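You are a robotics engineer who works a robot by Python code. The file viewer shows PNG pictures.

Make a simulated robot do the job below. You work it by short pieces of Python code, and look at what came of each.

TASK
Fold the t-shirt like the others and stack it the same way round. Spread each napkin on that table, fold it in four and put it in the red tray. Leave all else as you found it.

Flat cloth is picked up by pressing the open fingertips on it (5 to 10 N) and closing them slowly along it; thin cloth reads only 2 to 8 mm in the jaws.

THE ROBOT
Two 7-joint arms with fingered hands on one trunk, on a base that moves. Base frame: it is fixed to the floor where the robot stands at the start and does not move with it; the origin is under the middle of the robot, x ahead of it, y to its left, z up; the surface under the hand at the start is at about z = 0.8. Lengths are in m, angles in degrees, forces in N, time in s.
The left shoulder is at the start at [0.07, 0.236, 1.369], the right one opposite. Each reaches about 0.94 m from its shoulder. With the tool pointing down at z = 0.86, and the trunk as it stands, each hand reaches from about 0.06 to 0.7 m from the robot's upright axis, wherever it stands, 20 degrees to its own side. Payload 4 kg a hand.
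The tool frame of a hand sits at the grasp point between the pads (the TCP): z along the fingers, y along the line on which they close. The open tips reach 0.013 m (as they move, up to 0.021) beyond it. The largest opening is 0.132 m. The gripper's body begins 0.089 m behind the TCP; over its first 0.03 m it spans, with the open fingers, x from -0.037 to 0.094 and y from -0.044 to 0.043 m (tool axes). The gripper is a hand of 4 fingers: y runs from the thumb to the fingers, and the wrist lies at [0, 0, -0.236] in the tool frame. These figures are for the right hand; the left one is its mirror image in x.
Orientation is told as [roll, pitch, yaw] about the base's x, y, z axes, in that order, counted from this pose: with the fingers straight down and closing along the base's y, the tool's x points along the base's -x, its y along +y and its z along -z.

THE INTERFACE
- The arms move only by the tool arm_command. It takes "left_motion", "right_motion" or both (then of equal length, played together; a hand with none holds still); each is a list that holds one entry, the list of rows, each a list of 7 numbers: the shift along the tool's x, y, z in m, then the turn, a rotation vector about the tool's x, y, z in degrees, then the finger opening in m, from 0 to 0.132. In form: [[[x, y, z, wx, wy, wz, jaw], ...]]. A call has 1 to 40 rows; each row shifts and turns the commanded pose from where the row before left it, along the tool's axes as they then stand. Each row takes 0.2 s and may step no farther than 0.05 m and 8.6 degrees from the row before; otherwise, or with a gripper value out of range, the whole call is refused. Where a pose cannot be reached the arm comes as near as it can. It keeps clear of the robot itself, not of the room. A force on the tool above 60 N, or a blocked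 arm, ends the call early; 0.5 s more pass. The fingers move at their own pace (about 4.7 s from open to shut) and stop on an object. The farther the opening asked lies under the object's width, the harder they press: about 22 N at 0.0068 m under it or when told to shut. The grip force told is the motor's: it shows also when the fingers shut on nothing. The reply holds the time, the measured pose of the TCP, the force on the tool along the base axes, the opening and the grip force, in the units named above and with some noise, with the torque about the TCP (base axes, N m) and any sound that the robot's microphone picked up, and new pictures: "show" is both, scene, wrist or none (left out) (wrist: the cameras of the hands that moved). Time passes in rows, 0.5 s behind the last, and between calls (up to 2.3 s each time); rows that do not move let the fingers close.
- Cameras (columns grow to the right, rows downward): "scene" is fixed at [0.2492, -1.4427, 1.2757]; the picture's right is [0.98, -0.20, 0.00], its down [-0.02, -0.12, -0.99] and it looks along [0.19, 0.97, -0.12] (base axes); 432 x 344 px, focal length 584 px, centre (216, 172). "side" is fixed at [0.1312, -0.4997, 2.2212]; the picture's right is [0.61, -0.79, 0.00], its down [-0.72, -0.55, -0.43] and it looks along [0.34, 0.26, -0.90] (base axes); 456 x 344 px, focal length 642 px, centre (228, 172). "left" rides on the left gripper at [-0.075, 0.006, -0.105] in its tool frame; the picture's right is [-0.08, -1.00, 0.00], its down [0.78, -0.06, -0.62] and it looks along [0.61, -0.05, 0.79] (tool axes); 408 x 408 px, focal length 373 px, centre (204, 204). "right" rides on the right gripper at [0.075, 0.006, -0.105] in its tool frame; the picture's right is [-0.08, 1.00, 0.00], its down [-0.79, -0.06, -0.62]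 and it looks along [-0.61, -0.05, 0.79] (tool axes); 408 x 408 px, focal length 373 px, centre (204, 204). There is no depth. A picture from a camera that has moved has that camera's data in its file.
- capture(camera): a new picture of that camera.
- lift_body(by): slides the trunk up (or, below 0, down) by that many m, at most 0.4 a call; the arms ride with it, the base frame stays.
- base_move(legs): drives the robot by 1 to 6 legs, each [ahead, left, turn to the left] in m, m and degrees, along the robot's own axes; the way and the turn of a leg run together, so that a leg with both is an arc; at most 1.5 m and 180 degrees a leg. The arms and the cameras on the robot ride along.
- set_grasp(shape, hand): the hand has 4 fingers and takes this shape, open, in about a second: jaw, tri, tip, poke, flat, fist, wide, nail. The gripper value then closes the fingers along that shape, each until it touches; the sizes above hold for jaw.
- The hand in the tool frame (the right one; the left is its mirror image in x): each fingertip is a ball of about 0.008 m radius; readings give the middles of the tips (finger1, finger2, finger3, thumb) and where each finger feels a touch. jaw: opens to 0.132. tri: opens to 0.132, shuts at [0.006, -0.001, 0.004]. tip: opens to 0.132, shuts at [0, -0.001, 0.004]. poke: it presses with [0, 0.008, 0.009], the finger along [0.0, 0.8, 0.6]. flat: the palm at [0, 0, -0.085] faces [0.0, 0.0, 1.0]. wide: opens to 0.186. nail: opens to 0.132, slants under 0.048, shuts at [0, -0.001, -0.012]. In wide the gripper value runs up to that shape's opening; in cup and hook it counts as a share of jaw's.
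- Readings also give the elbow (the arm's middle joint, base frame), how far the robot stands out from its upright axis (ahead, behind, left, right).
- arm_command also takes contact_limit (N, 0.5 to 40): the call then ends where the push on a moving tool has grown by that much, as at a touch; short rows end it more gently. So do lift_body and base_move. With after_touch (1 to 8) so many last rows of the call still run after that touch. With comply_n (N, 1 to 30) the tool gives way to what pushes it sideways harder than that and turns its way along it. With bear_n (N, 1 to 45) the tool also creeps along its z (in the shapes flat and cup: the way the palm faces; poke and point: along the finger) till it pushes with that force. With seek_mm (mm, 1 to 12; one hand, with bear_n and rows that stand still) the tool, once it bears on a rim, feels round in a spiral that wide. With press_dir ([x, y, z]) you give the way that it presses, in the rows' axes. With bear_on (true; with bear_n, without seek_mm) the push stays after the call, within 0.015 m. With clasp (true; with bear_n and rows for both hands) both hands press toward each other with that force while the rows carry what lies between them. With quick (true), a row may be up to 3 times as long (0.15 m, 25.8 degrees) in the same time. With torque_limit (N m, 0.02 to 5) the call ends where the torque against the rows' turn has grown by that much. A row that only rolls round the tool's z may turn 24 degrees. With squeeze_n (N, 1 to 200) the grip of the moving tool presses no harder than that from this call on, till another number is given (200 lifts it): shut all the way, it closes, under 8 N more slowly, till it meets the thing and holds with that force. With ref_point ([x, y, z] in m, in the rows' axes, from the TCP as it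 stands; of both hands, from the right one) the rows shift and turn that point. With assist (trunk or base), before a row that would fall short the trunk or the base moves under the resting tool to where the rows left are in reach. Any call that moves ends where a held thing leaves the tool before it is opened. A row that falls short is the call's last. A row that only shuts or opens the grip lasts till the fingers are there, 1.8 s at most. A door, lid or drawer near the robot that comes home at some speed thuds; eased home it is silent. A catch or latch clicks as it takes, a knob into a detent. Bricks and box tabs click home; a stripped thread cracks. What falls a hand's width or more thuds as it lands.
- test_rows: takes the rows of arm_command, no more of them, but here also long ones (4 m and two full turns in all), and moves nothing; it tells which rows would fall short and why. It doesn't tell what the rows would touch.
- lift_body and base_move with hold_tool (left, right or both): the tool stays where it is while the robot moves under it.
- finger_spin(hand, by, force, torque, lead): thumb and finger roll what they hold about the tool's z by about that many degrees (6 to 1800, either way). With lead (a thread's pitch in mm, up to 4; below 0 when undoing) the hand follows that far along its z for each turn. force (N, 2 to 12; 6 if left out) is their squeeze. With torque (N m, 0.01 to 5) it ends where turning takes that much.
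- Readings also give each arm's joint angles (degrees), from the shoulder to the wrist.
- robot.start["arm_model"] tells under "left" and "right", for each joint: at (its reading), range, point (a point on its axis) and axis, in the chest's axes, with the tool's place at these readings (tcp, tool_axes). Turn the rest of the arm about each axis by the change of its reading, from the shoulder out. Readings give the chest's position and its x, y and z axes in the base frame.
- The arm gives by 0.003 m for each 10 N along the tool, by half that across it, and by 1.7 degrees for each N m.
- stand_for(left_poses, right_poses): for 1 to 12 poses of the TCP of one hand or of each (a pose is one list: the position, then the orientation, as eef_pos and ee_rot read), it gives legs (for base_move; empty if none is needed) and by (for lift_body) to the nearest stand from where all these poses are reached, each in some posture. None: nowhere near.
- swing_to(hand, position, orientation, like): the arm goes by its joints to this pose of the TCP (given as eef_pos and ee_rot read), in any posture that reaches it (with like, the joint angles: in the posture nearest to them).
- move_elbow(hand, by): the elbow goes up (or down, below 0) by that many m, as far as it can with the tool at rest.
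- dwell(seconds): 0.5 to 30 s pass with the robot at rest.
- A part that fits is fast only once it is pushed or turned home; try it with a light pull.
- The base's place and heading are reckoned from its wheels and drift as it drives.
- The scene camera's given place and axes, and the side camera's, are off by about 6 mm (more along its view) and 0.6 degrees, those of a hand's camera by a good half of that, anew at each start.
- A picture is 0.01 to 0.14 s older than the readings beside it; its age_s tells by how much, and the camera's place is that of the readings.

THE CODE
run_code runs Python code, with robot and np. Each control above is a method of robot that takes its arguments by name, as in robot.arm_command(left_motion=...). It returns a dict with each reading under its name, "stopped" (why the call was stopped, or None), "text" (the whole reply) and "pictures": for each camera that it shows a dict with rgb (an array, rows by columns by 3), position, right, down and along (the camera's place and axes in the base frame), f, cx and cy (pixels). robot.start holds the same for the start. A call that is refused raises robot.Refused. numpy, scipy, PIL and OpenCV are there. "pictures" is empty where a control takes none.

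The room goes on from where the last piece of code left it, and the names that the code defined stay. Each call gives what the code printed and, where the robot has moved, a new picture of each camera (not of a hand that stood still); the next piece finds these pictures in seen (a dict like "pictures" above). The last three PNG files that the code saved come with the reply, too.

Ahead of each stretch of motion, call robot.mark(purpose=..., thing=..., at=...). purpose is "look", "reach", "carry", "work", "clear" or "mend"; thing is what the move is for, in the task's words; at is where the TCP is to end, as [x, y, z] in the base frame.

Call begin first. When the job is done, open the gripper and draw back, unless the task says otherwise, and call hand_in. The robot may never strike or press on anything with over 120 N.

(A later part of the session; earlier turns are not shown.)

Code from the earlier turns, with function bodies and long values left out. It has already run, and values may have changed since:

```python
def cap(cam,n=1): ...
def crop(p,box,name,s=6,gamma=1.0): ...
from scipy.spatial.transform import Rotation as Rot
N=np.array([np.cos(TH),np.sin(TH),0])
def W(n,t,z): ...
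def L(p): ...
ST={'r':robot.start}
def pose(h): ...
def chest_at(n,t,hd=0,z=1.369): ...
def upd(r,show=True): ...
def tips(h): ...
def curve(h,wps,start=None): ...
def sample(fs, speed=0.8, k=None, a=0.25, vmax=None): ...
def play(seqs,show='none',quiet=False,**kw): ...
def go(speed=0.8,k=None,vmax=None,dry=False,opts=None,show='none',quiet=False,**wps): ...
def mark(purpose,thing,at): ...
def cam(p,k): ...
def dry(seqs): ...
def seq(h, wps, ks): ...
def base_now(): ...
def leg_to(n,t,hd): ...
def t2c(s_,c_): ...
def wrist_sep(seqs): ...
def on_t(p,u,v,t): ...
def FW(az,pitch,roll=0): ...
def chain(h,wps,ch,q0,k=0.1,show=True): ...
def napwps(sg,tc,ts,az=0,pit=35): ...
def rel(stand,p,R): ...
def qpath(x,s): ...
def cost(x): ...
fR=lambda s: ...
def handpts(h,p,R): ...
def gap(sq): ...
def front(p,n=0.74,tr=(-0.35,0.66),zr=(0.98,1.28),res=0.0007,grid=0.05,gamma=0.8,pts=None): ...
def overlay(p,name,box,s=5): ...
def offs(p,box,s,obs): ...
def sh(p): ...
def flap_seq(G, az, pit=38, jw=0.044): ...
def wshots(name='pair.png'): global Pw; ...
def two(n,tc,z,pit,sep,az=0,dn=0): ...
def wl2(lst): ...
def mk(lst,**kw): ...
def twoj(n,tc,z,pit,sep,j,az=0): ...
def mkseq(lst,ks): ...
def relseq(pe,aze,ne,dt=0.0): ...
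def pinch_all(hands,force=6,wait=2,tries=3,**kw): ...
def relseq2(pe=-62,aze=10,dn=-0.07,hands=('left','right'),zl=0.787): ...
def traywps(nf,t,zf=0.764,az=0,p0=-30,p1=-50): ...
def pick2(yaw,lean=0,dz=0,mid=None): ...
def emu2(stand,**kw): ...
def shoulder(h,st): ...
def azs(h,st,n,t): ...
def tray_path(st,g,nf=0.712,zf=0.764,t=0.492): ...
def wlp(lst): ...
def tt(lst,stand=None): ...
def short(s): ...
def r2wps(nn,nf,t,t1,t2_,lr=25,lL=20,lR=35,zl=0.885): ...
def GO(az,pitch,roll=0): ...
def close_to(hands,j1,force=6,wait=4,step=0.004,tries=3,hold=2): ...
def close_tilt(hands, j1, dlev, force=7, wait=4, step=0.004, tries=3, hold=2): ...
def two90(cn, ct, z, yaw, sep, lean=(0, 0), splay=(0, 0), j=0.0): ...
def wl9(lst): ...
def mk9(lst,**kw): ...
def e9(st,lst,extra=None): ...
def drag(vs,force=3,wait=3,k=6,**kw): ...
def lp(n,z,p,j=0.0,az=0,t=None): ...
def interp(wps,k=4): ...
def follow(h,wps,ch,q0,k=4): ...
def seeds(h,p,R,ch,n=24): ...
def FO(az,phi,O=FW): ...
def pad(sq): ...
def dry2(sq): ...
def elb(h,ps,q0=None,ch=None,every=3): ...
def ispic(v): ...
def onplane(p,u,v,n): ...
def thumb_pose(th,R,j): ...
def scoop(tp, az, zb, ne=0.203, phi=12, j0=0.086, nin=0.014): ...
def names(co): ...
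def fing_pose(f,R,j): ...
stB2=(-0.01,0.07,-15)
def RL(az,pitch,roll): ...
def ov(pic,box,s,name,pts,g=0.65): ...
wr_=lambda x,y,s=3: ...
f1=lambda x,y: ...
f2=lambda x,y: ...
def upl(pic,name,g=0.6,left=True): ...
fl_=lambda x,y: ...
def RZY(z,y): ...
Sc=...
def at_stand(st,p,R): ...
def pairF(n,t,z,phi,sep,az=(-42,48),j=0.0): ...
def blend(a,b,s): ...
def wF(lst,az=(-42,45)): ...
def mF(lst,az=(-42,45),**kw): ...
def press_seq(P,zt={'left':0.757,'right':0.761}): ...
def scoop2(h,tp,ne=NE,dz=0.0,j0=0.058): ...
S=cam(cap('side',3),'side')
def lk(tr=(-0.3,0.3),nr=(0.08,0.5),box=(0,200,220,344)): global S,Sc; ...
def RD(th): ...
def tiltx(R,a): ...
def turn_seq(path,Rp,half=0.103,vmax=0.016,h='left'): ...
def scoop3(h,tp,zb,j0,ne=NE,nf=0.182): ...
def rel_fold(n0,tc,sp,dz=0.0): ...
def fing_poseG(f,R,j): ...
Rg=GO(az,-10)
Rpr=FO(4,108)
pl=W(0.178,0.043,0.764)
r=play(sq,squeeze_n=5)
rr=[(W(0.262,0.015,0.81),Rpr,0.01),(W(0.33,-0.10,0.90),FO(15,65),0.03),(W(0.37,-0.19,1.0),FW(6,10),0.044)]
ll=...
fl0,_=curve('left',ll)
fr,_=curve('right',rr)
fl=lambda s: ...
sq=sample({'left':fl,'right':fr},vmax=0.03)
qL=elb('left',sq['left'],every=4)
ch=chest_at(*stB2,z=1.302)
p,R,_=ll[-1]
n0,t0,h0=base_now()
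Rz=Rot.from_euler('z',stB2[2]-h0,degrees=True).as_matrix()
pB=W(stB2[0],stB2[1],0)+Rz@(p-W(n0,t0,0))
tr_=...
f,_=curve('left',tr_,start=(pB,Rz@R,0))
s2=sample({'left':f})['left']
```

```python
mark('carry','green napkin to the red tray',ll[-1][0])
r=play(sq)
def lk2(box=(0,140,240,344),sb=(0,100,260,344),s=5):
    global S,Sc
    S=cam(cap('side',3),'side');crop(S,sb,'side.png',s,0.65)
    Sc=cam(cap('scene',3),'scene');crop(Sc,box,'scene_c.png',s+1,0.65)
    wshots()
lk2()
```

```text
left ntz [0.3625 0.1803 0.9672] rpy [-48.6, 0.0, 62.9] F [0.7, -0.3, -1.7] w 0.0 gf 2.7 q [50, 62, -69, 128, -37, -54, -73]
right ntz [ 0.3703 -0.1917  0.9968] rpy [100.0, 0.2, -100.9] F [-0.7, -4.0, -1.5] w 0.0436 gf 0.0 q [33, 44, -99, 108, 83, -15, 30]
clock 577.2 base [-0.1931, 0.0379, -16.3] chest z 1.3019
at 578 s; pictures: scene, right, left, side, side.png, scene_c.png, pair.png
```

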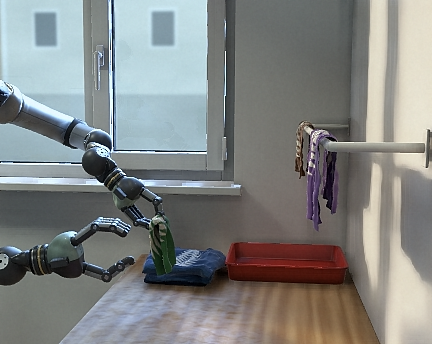

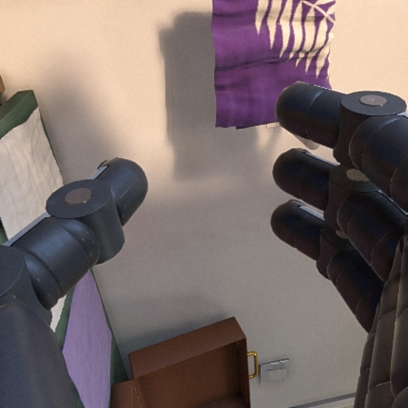

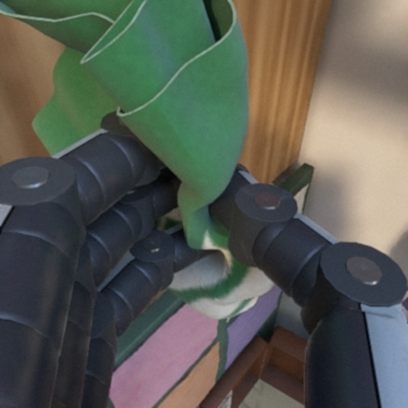

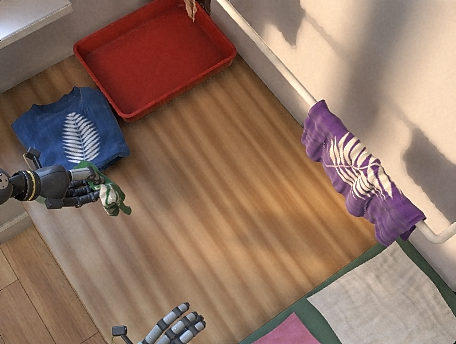

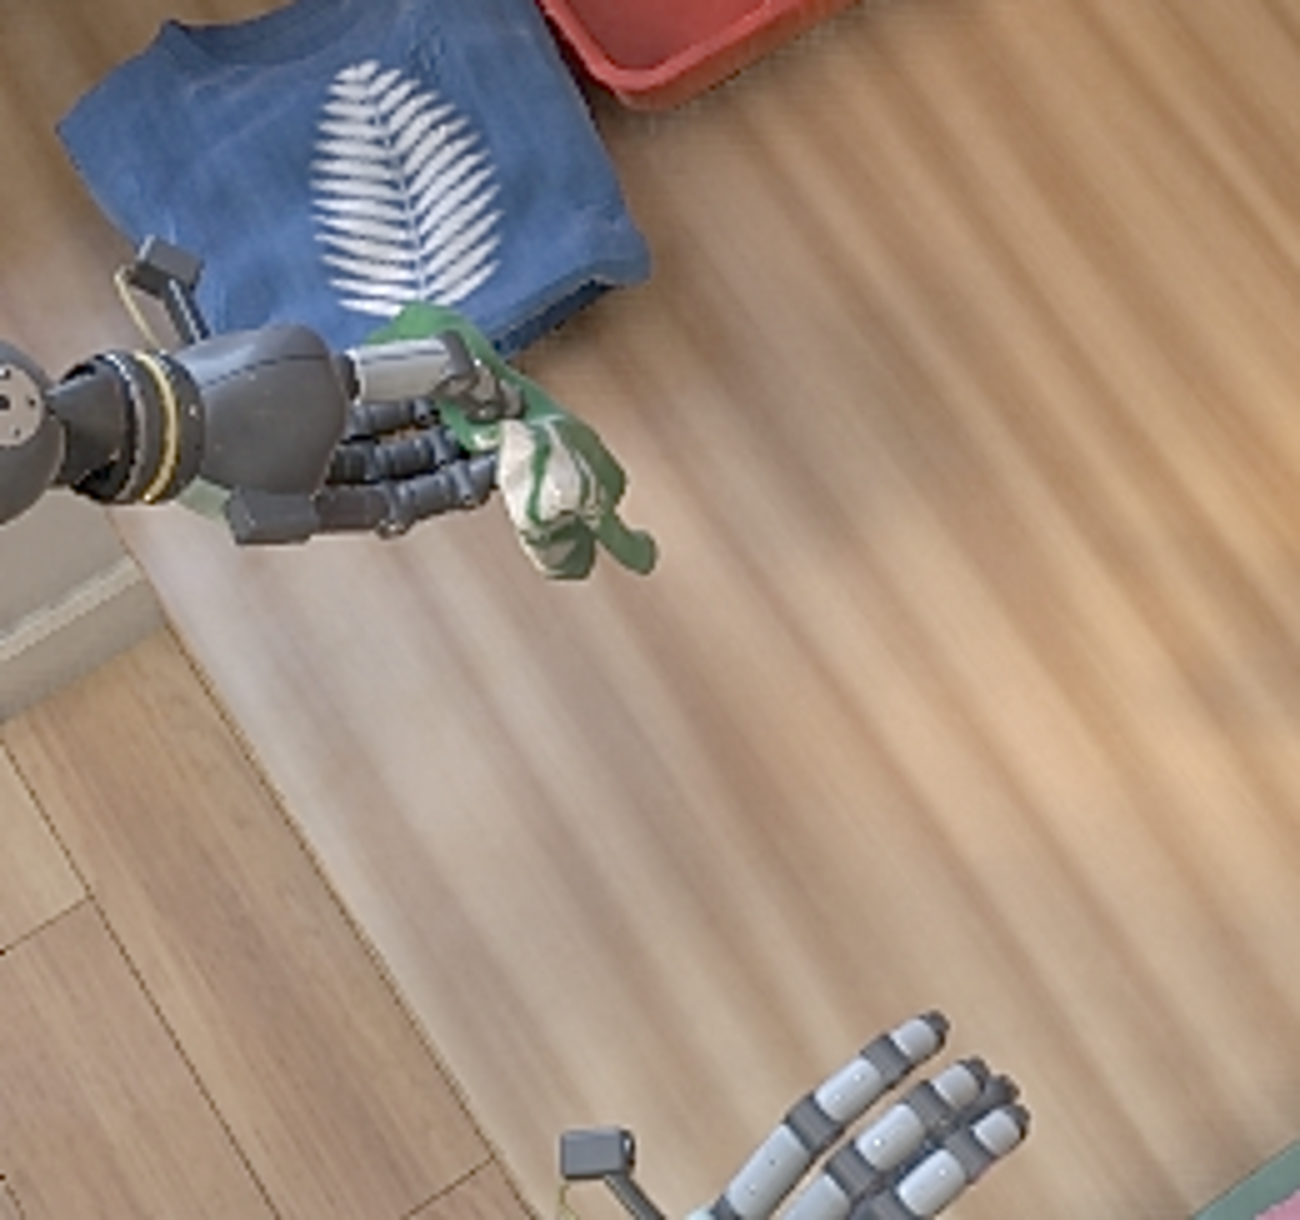

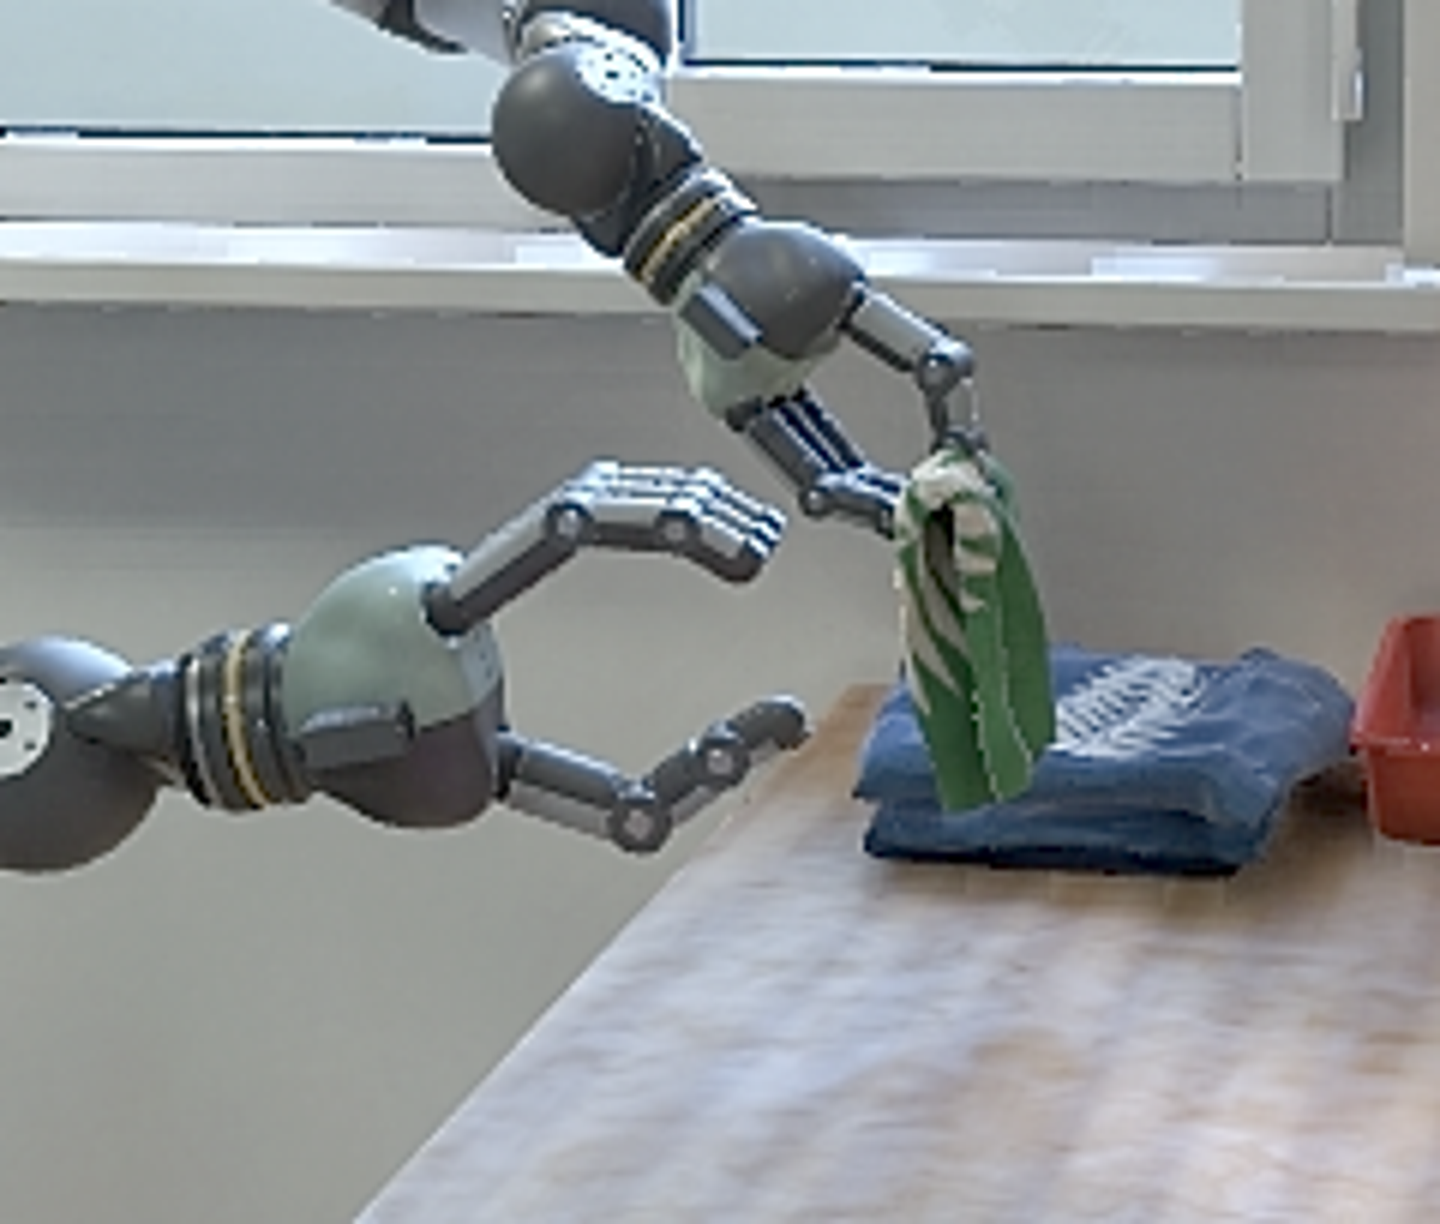

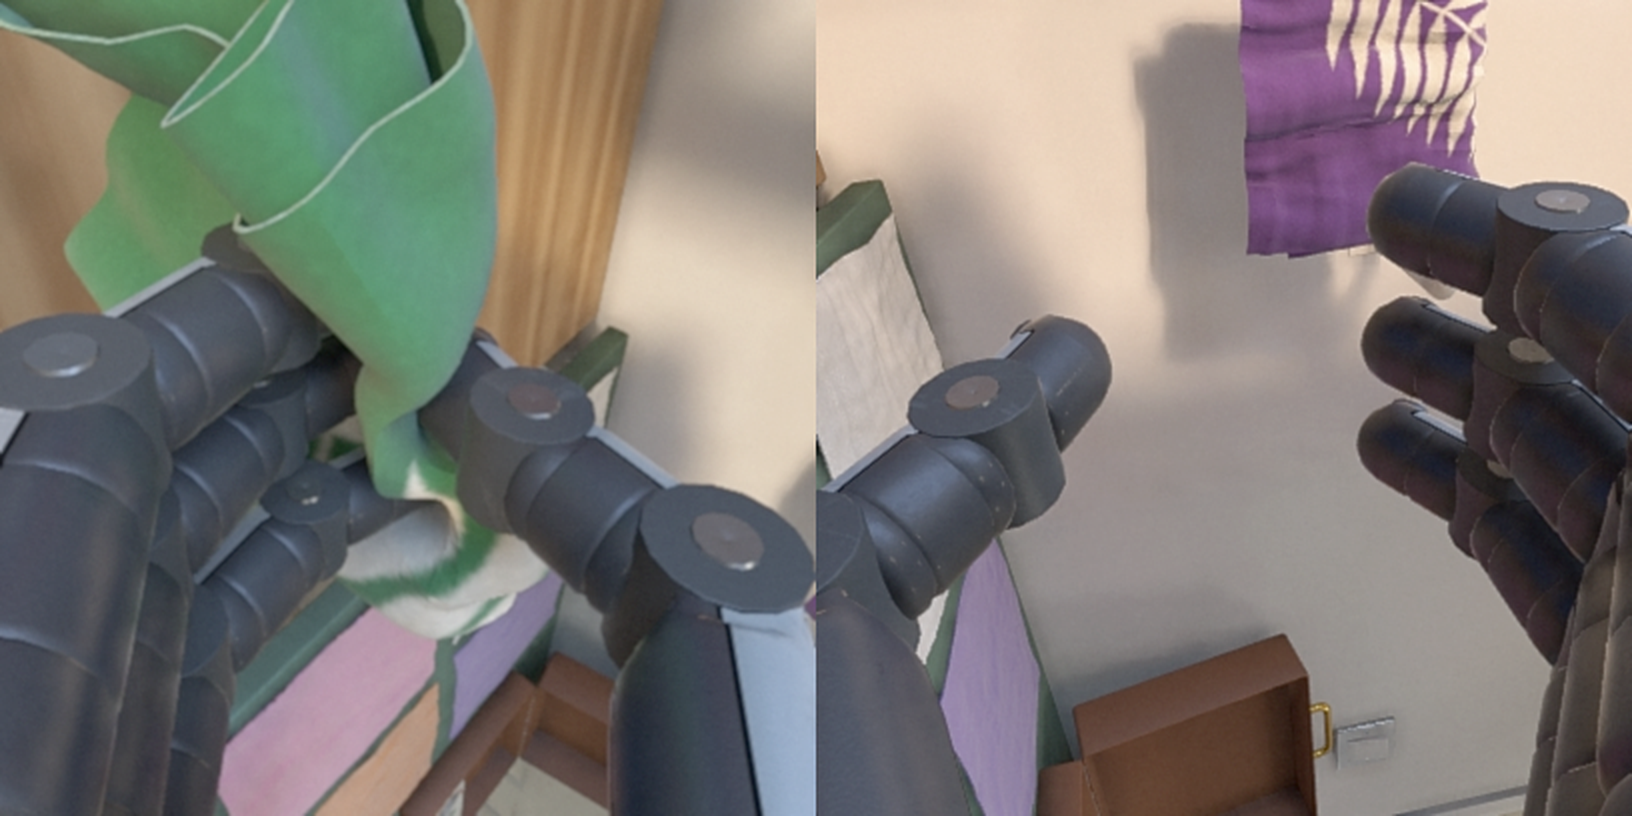

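```python
def after(st,p,R):
    n0,t0,h0=base_now();Rz=Rot.from_euler('z',st[2]-h0,degrees=True).as_matrix();return W(st[0],st[1],0)+Rz@(p-W(n0,t0,0)),Rz@R
def tray_path(tt,az,nf=0.725,dz=0):
    a=np.tan(np.radians(az))*0.3
    return [(W(0.66,0.30,0.965+dz),GO(az-4,-42),0),(W(0.72,tt-0.015,0.955+dz),GO(az,-42),0),(W(nf+0.093,tt,0.918+dz),GO(az,-42),0),(W(nf+0.085,tt,0.887+dz),GO(az,-42),0),(W(nf+0.045,tt,0.845+dz),GO(az,-43),0),(W(nf,tt,0.799+dz),GO(az,-46),0)]
for st in [(-0.01,0.03,-15),(0.0,0.02,-12)]:
    ch=chest_at(*st,z=1.302);pB,RB=after(st,*pose('left'));print(st,L(pB))
    tr_=tray_path(0.48,-12)+[(W(0.66,0.49,0.83),GO(-12,-50),0)]
    f,_=curve('left',tr_,start=(pB,RB,0));s2=sample({'left':f})['left'];elb('left',s2,ch=ch,every=4)
    print(emu2(st,left=[(pB,RB,0)]+tr_))
    print(emu2(st,right=[after(st,*pose('right'))+(0.044,),(W(0.70,-0.29,1.06),FW(-12,38),0.044),(W(0.74,-0.293,1.08),FW(-12,38),0.044)]))
print(ST['r']['text'][-900:])
```

```text
(-0.01, 0.03, -15) [0.5819 0.0705 0.9672]
0 [ 50  61 -69 127 -37 -54 -73] 0.0 elb [0.34 0.48 1.19]
4 [ 47  71 -68 126 -31 -46 -78] 0.0 elb [0.31 0.52 1.22]
8 [ 45  83 -67 119 -23 -32 -81] 0.0 elb [0.26 0.56 1.26]
12 [ 42  91 -68 105 -17 -14 -85] 0.0 elb [0.23 0.57 1.29]
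16 [ 45  82 -64  81 -22  -2 -92] 0.0 elb [0.27 0.55 1.26]
20 [  44   68  -65   60  -19    4 -100] 0.0 elb [0.31 0.51 1.2 ]
24 [ 31  74 -67  71 -10   0 -95] 0.0 elb [0.27 0.54 1.2 ]
28 [ 28  84 -67  84 -11  -3 -90] 0.0 elb [0.25 0.56 1.25]
every row is in reach
every row is in reach
(0.0, 0.02, -12) [0.589  0.0915 0.9672]
0 [ 50  61 -69 127 -37 -53 -73] 0.0 elb [0.33 0.49 1.19]
4 [ 48  71 -68 125 -31 -45 -78] 0.0 elb [0.29 0.53 1.21]
8 [ 45  82 -67 117 -24 -30 -83] 0.0 elb [0.25 0.56 1.26]
12 [ 43  89 -67 103 -19 -12 -87] 0.0 elb [0.22 0.57 1.28]
16 [ 48  76 -64  76 -25  -1 -96] 0.0 elb [0.27 0.54 1.24]
20 [  46   65  -66   59  -20    4 -102] 0.0 elb [0.31 0.51 1.19]
24 [ 34  71 -67  71 -13   0 -97] 0.0 elb [0.27 0.53 1.19]
28 [ 31  81 -67  83 -14  -2 -93] 0.0 elb [0.24 0.56 1.24]
every row is in reach
every row is in reach
37.0, -54.3, -72.9]
left_elbow: [0.17, 0.4809, 1.1867]
right_eef_pos: [0.2971, -0.2926, 0.9968]
right_ee_rot: [100.0, 0.2, -100.9]
right_force: [-0.7, -4.0, -1.5]
right_ft_torque: [-0.17, -0.23, 0.69]
right_grip_width: 0.0436
right_gripper_force: 0.0
right_shape: jaw
right_fingertips: [[0.0235, 0.0299, 0.0053], [0.0007, 0.0301, 0.005], [-0.0229, 0.03, 0.005], [0.0011, -0.0311, 0.0039]]
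right_joint angles: [33.0, 44.0, -98.6, 108.4, 83.0, -15.2, 29.7]
right_elbow: [-0.116, -0.4581, 1.0719]
left joints allow a turn about the tool's z of: [100.0, -320.0]
right joints allow a turn about the tool's z of: [140.0, -200.0]
trunk travel left (down, up): [-0.782, 0.158]
robot x, y, heading: [-0.1931, 0.0379, -16.3]
stands out: [0.59, 0.29, 0.6, 0.53]
chest position: [-0.1896, 0.0372, 1.3019]
chest axes: [[0.9591, -0.2831, -0.0026], [0.2831, 0.9591, -0.0002], [0.0025, -0.0005, 1.0]]
stops so far: 1
at 578 s; pictures: scene, side
```

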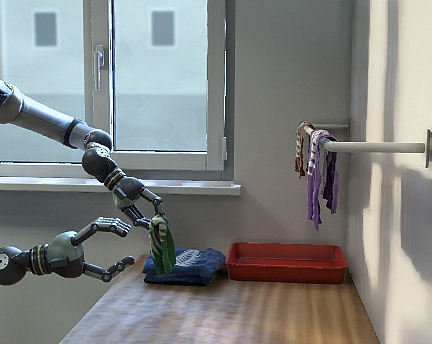

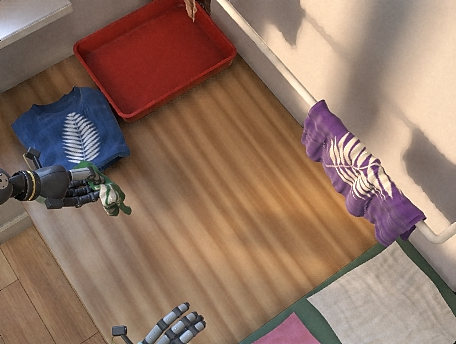

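```python
stB3=(-0.01,0.02,-15)
mark('carry','green napkin to the red tray',after(stB3,*pose('left'))[0])
r=upd(robot.base_move(legs=[leg_to(*stB3)]));print(base_now())
S=cam(cap('side',3),'side');Sc=cam(cap('scene',3),'scene');wshots()
overlay(S,'side.png',(60,100,340,344),5);overlay(Sc,'scene_c.png',(120,130,360,330),6)
```

```text
left ntz [0.5834 0.058  0.9672] rpy [-48.4, 0.1, 46.8] F [0.9, -0.6, -1.6] w 0.0 gf 3.2 q [50, 62, -69, 128, -38, -54, -72]
right ntz [ 0.488  -0.3014  0.9971] rpy [100.0, 0.2, -117.0] F [-1.7, -2.7, -1.6] w 0.0436 gf 0.1 q [33, 44, -99, 108, 83, -15, 30]
clock 580.2 base [-0.0045, 0.0197, -32.6] chest z 1.3019
(np.float64(-0.010124201215418264), np.float64(0.017488297508611958), np.float64(-15.400000000000002))
at 581 s; pictures: scene, right, left, side, pair.png, side.png, scene_c.png
```

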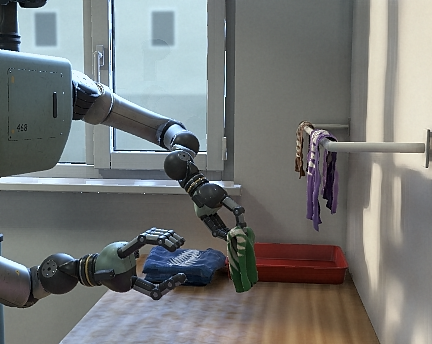

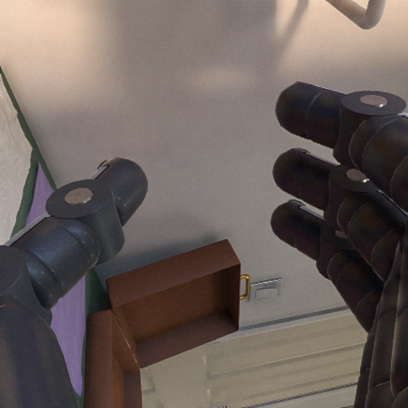

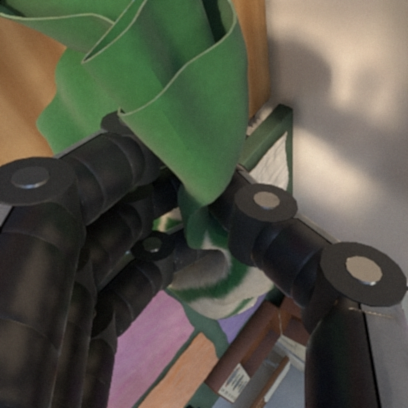

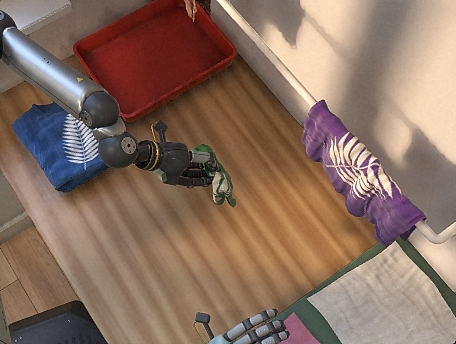

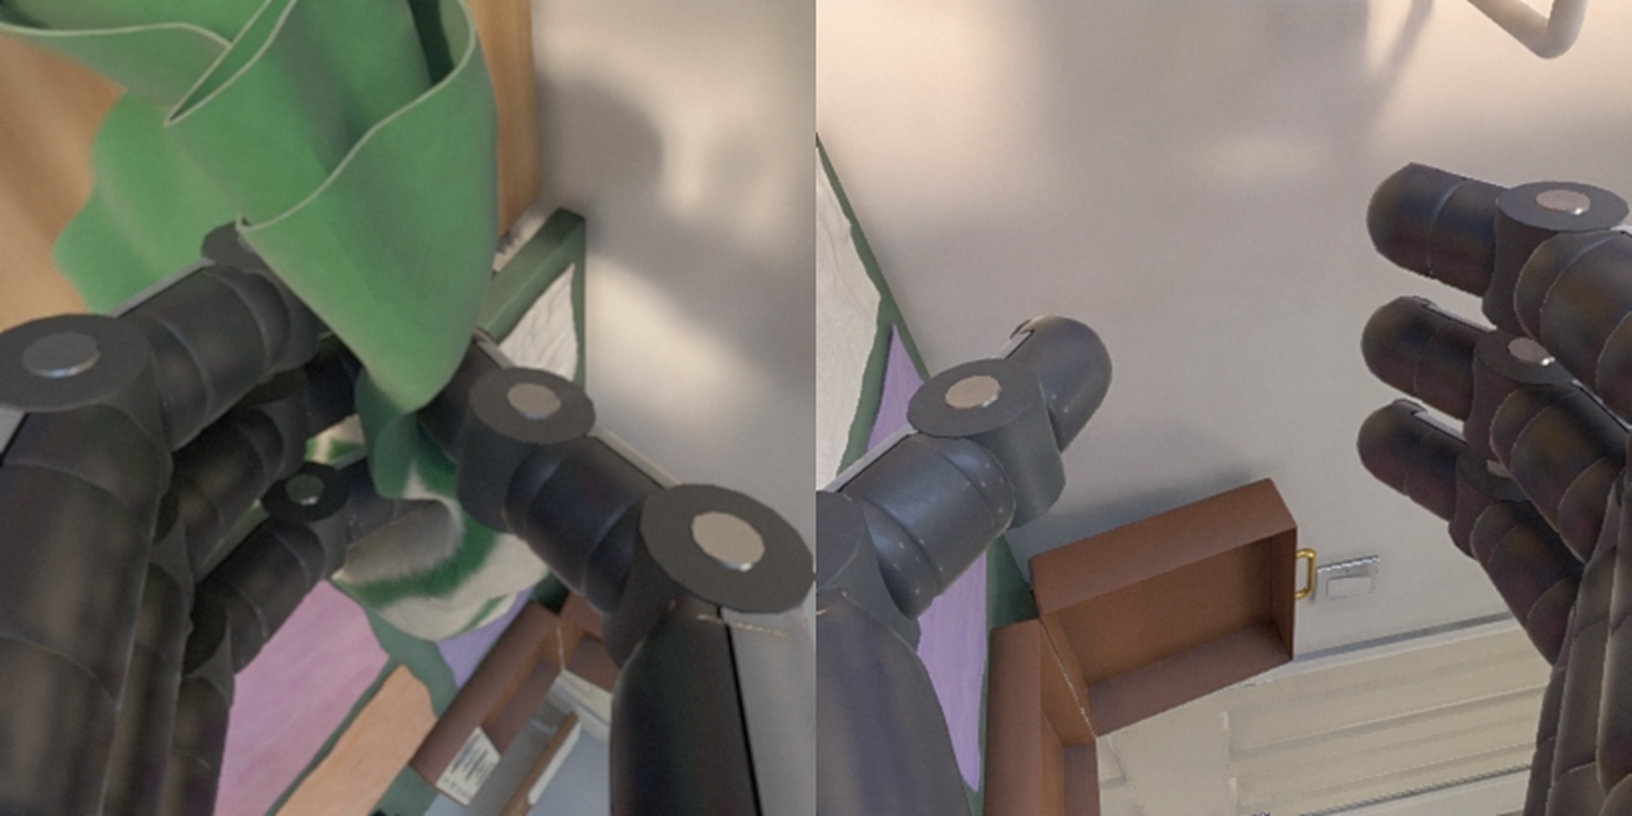

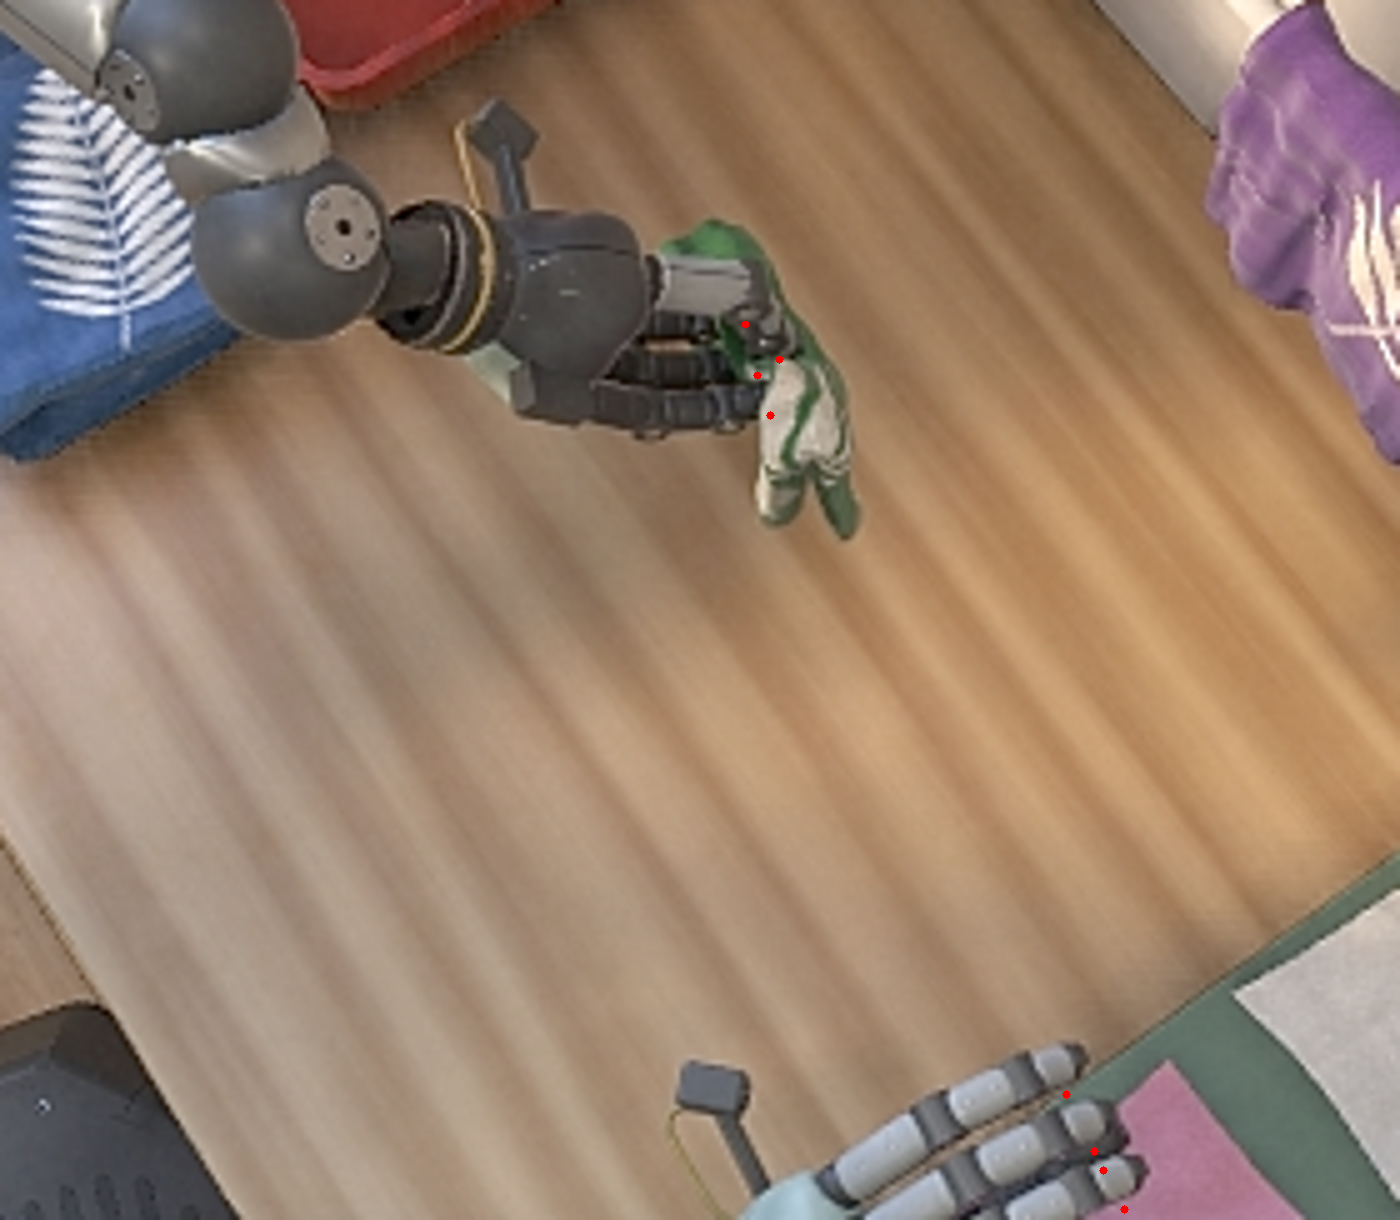

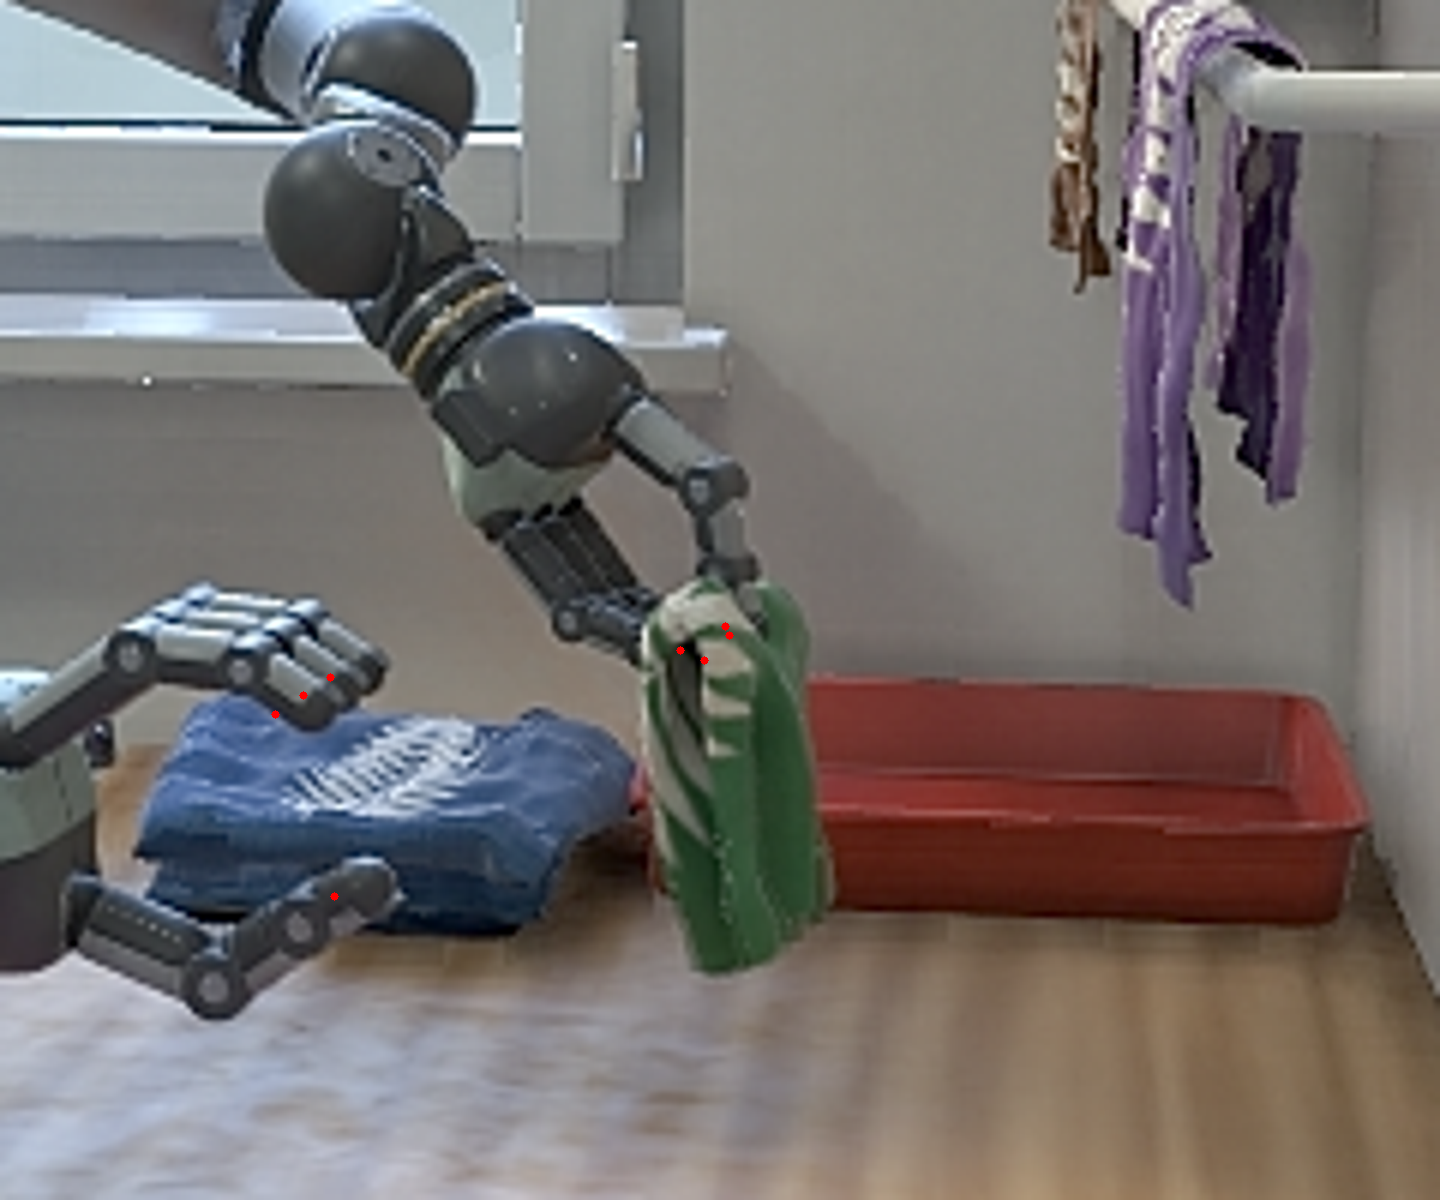

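```python
azT=-14;tt=0.475
tp_=[(W(0.67,0.27,0.968),GO(-20,-42),0),(W(0.745,0.445,0.958),GO(azT,-42),0),(W(0.815,tt,0.925),GO(azT,-42),0),(W(0.82,tt,0.895),GO(azT,-42),0),(W(0.785,tt,0.872),GO(azT,-42),0)]
sq=sample({'left':curve('left',tp_)[0]},vmax=0.025)
elb('left',sq['left'],every=5)
if dry(sq):
    mark('carry','green napkin into the red tray',W(0.725,tt,0.80))
    r=play(sq)
    def lk3():
        global S,Sc
        S=cam(cap('side',3),'side');crop(S,(50,0,260,150),'side.png',6,0.65)
        Sc=cam(cap('scene',3),'scene');crop(Sc,(200,150,370,300),'scene_c.png',7,0.6)
        wshots()
    lk3();print(r['left_elbow'],L(r['left_elbow']))
```

```text
0 [ 50  61 -69 128 -38 -54 -72] 0.0 elb [0.35 0.47 1.19]
5 [ 48  70 -68 126 -32 -46 -77] 0.0 elb [0.32 0.5  1.21]
10 [ 45  81 -66 121 -25 -33 -82] 0.0 elb [0.28 0.54 1.25]
15 [ 44  87 -66 110 -21 -20 -85] 0.0 elb [0.25 0.55 1.28]
20 [ 42  89 -65  96 -19  -7 -88] 0.0 elb [0.25 0.56 1.28]
25 [ 48  76 -63  69 -26   3 -98] 0.0 elb [0.3  0.52 1.23]
30 [  45   68  -65   58  -20    7 -102] 0.0 elb [0.32 0.5  1.2 ]
33 [ 41  72 -65  64 -17   6 -99] 0.0 elb [0.3  0.51 1.21]
34 every row is in reach
left 
left ntz [0.7852 0.475  0.8729] rpy [-47.9, -0.2, 58.8] F [0.3, -0.6, -1.7] w 0.0 gf 2.5 q [43, 72, -68, 64, -16, 6, -98]
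right ntz [ 0.4882 -0.3009  0.997 ] rpy [99.9, 0.2, -117.0] F [-1.5, -3.4, -1.4] w 0.0436 gf 0.1 q [33, 44, -99, 109, 83, -15, 30]
clock 590.5 base [-0.0046, 0.0198, -32.6] chest z 1.3009
[0.4398, 0.401, 1.2121] [0.3016 0.5131 1.2121]
at 591 s; pictures: scene, left, side, side.png, scene_c.png, pair.png
```

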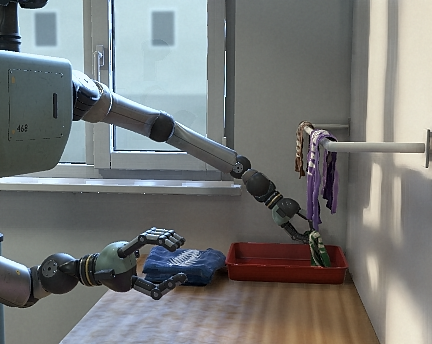

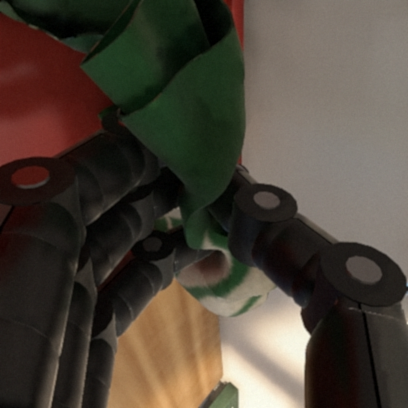

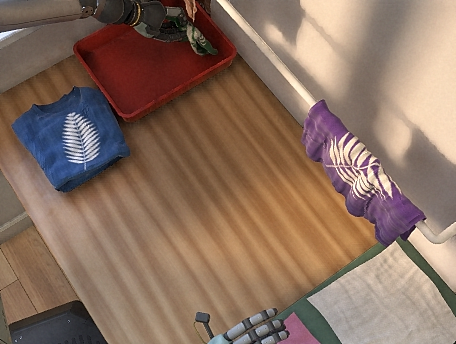

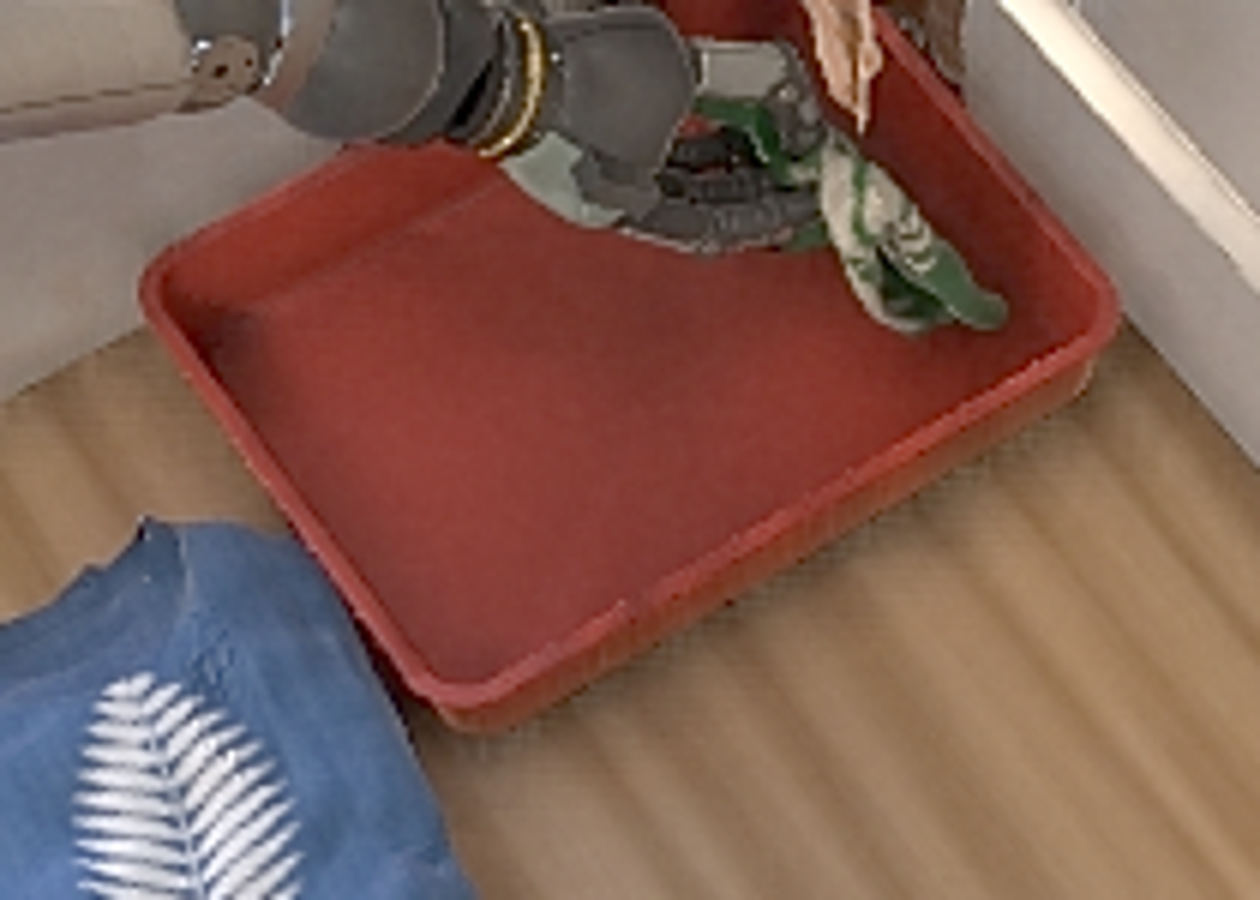

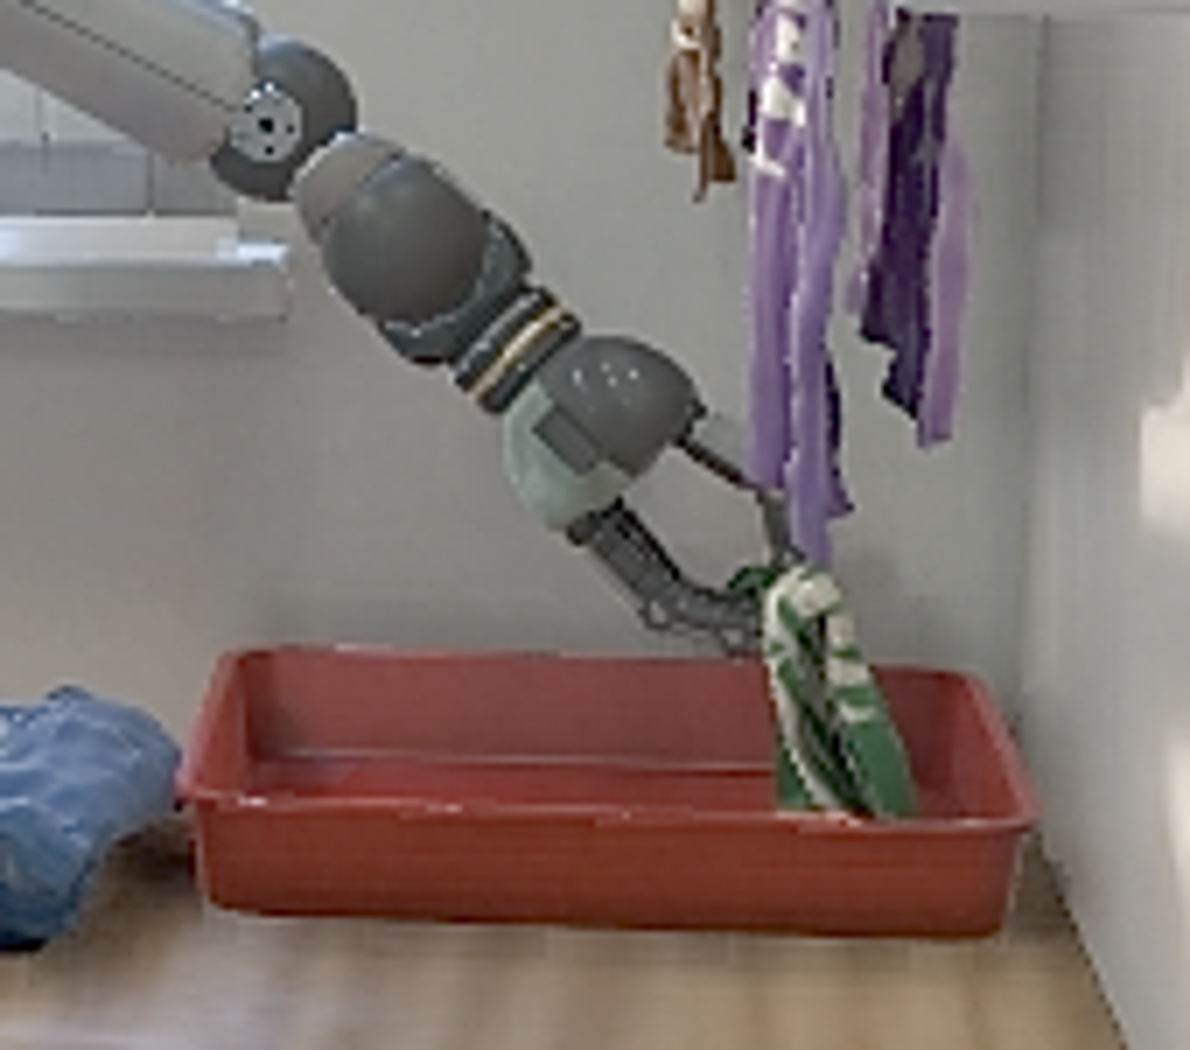

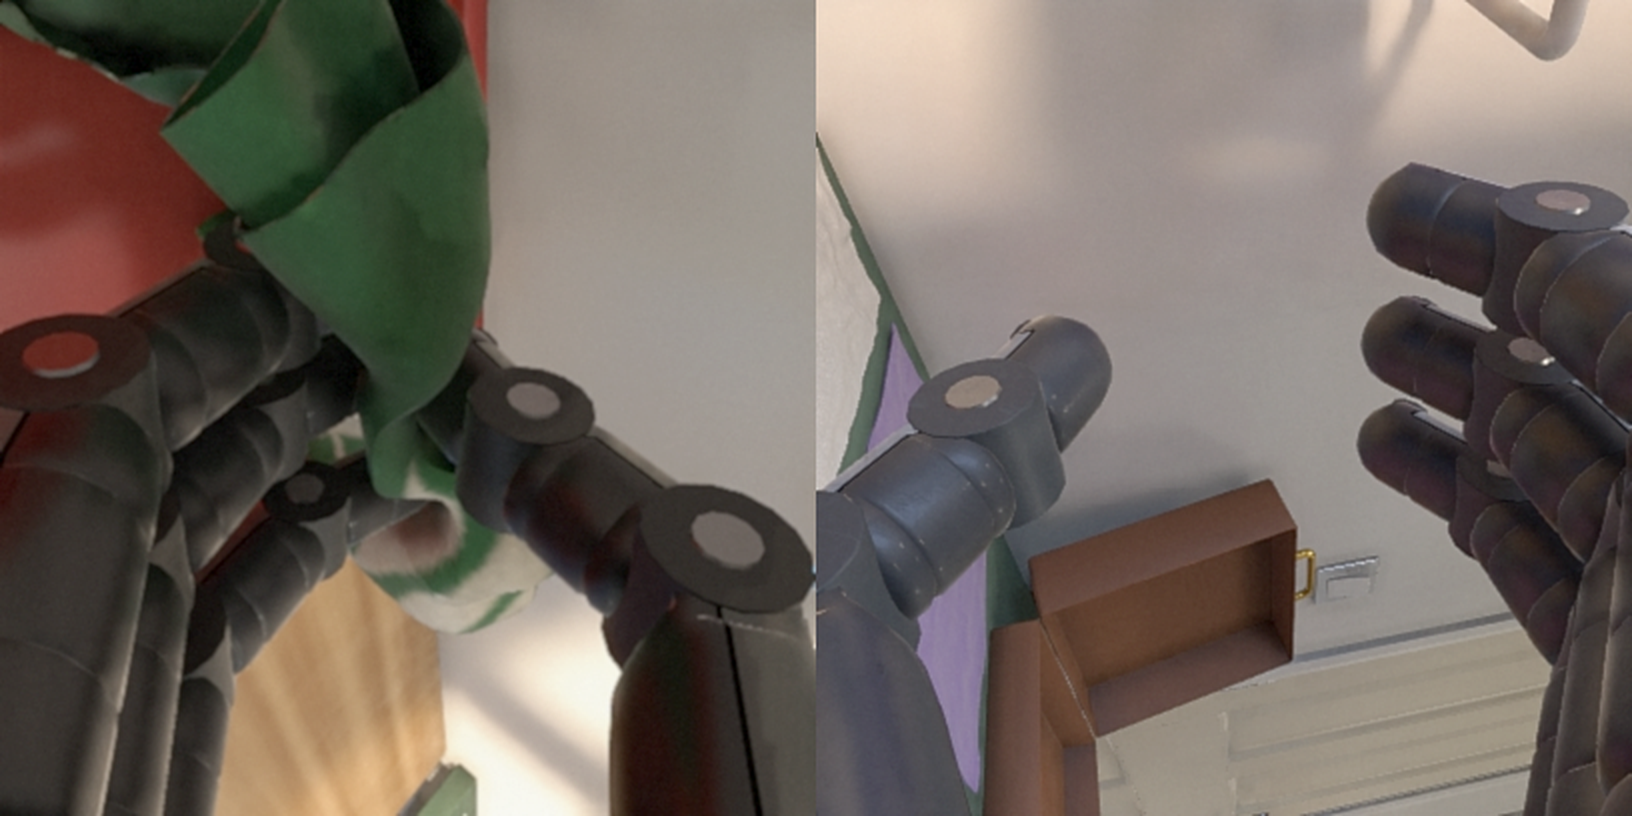

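```python
S=cam(cap('side',6),'side');crop(S,(160,0,230,65),'side.png',14,0.55)
Sc=cam(cap('scene',6),'scene');crop(Sc,(290,220,345,275),'scene_c.png',16,0.5)
upl(cap('left',4),'c1.png',0.5,left=False)
```

```text
at 591 s; pictures: side.png, scene_c.png, c1.png
```

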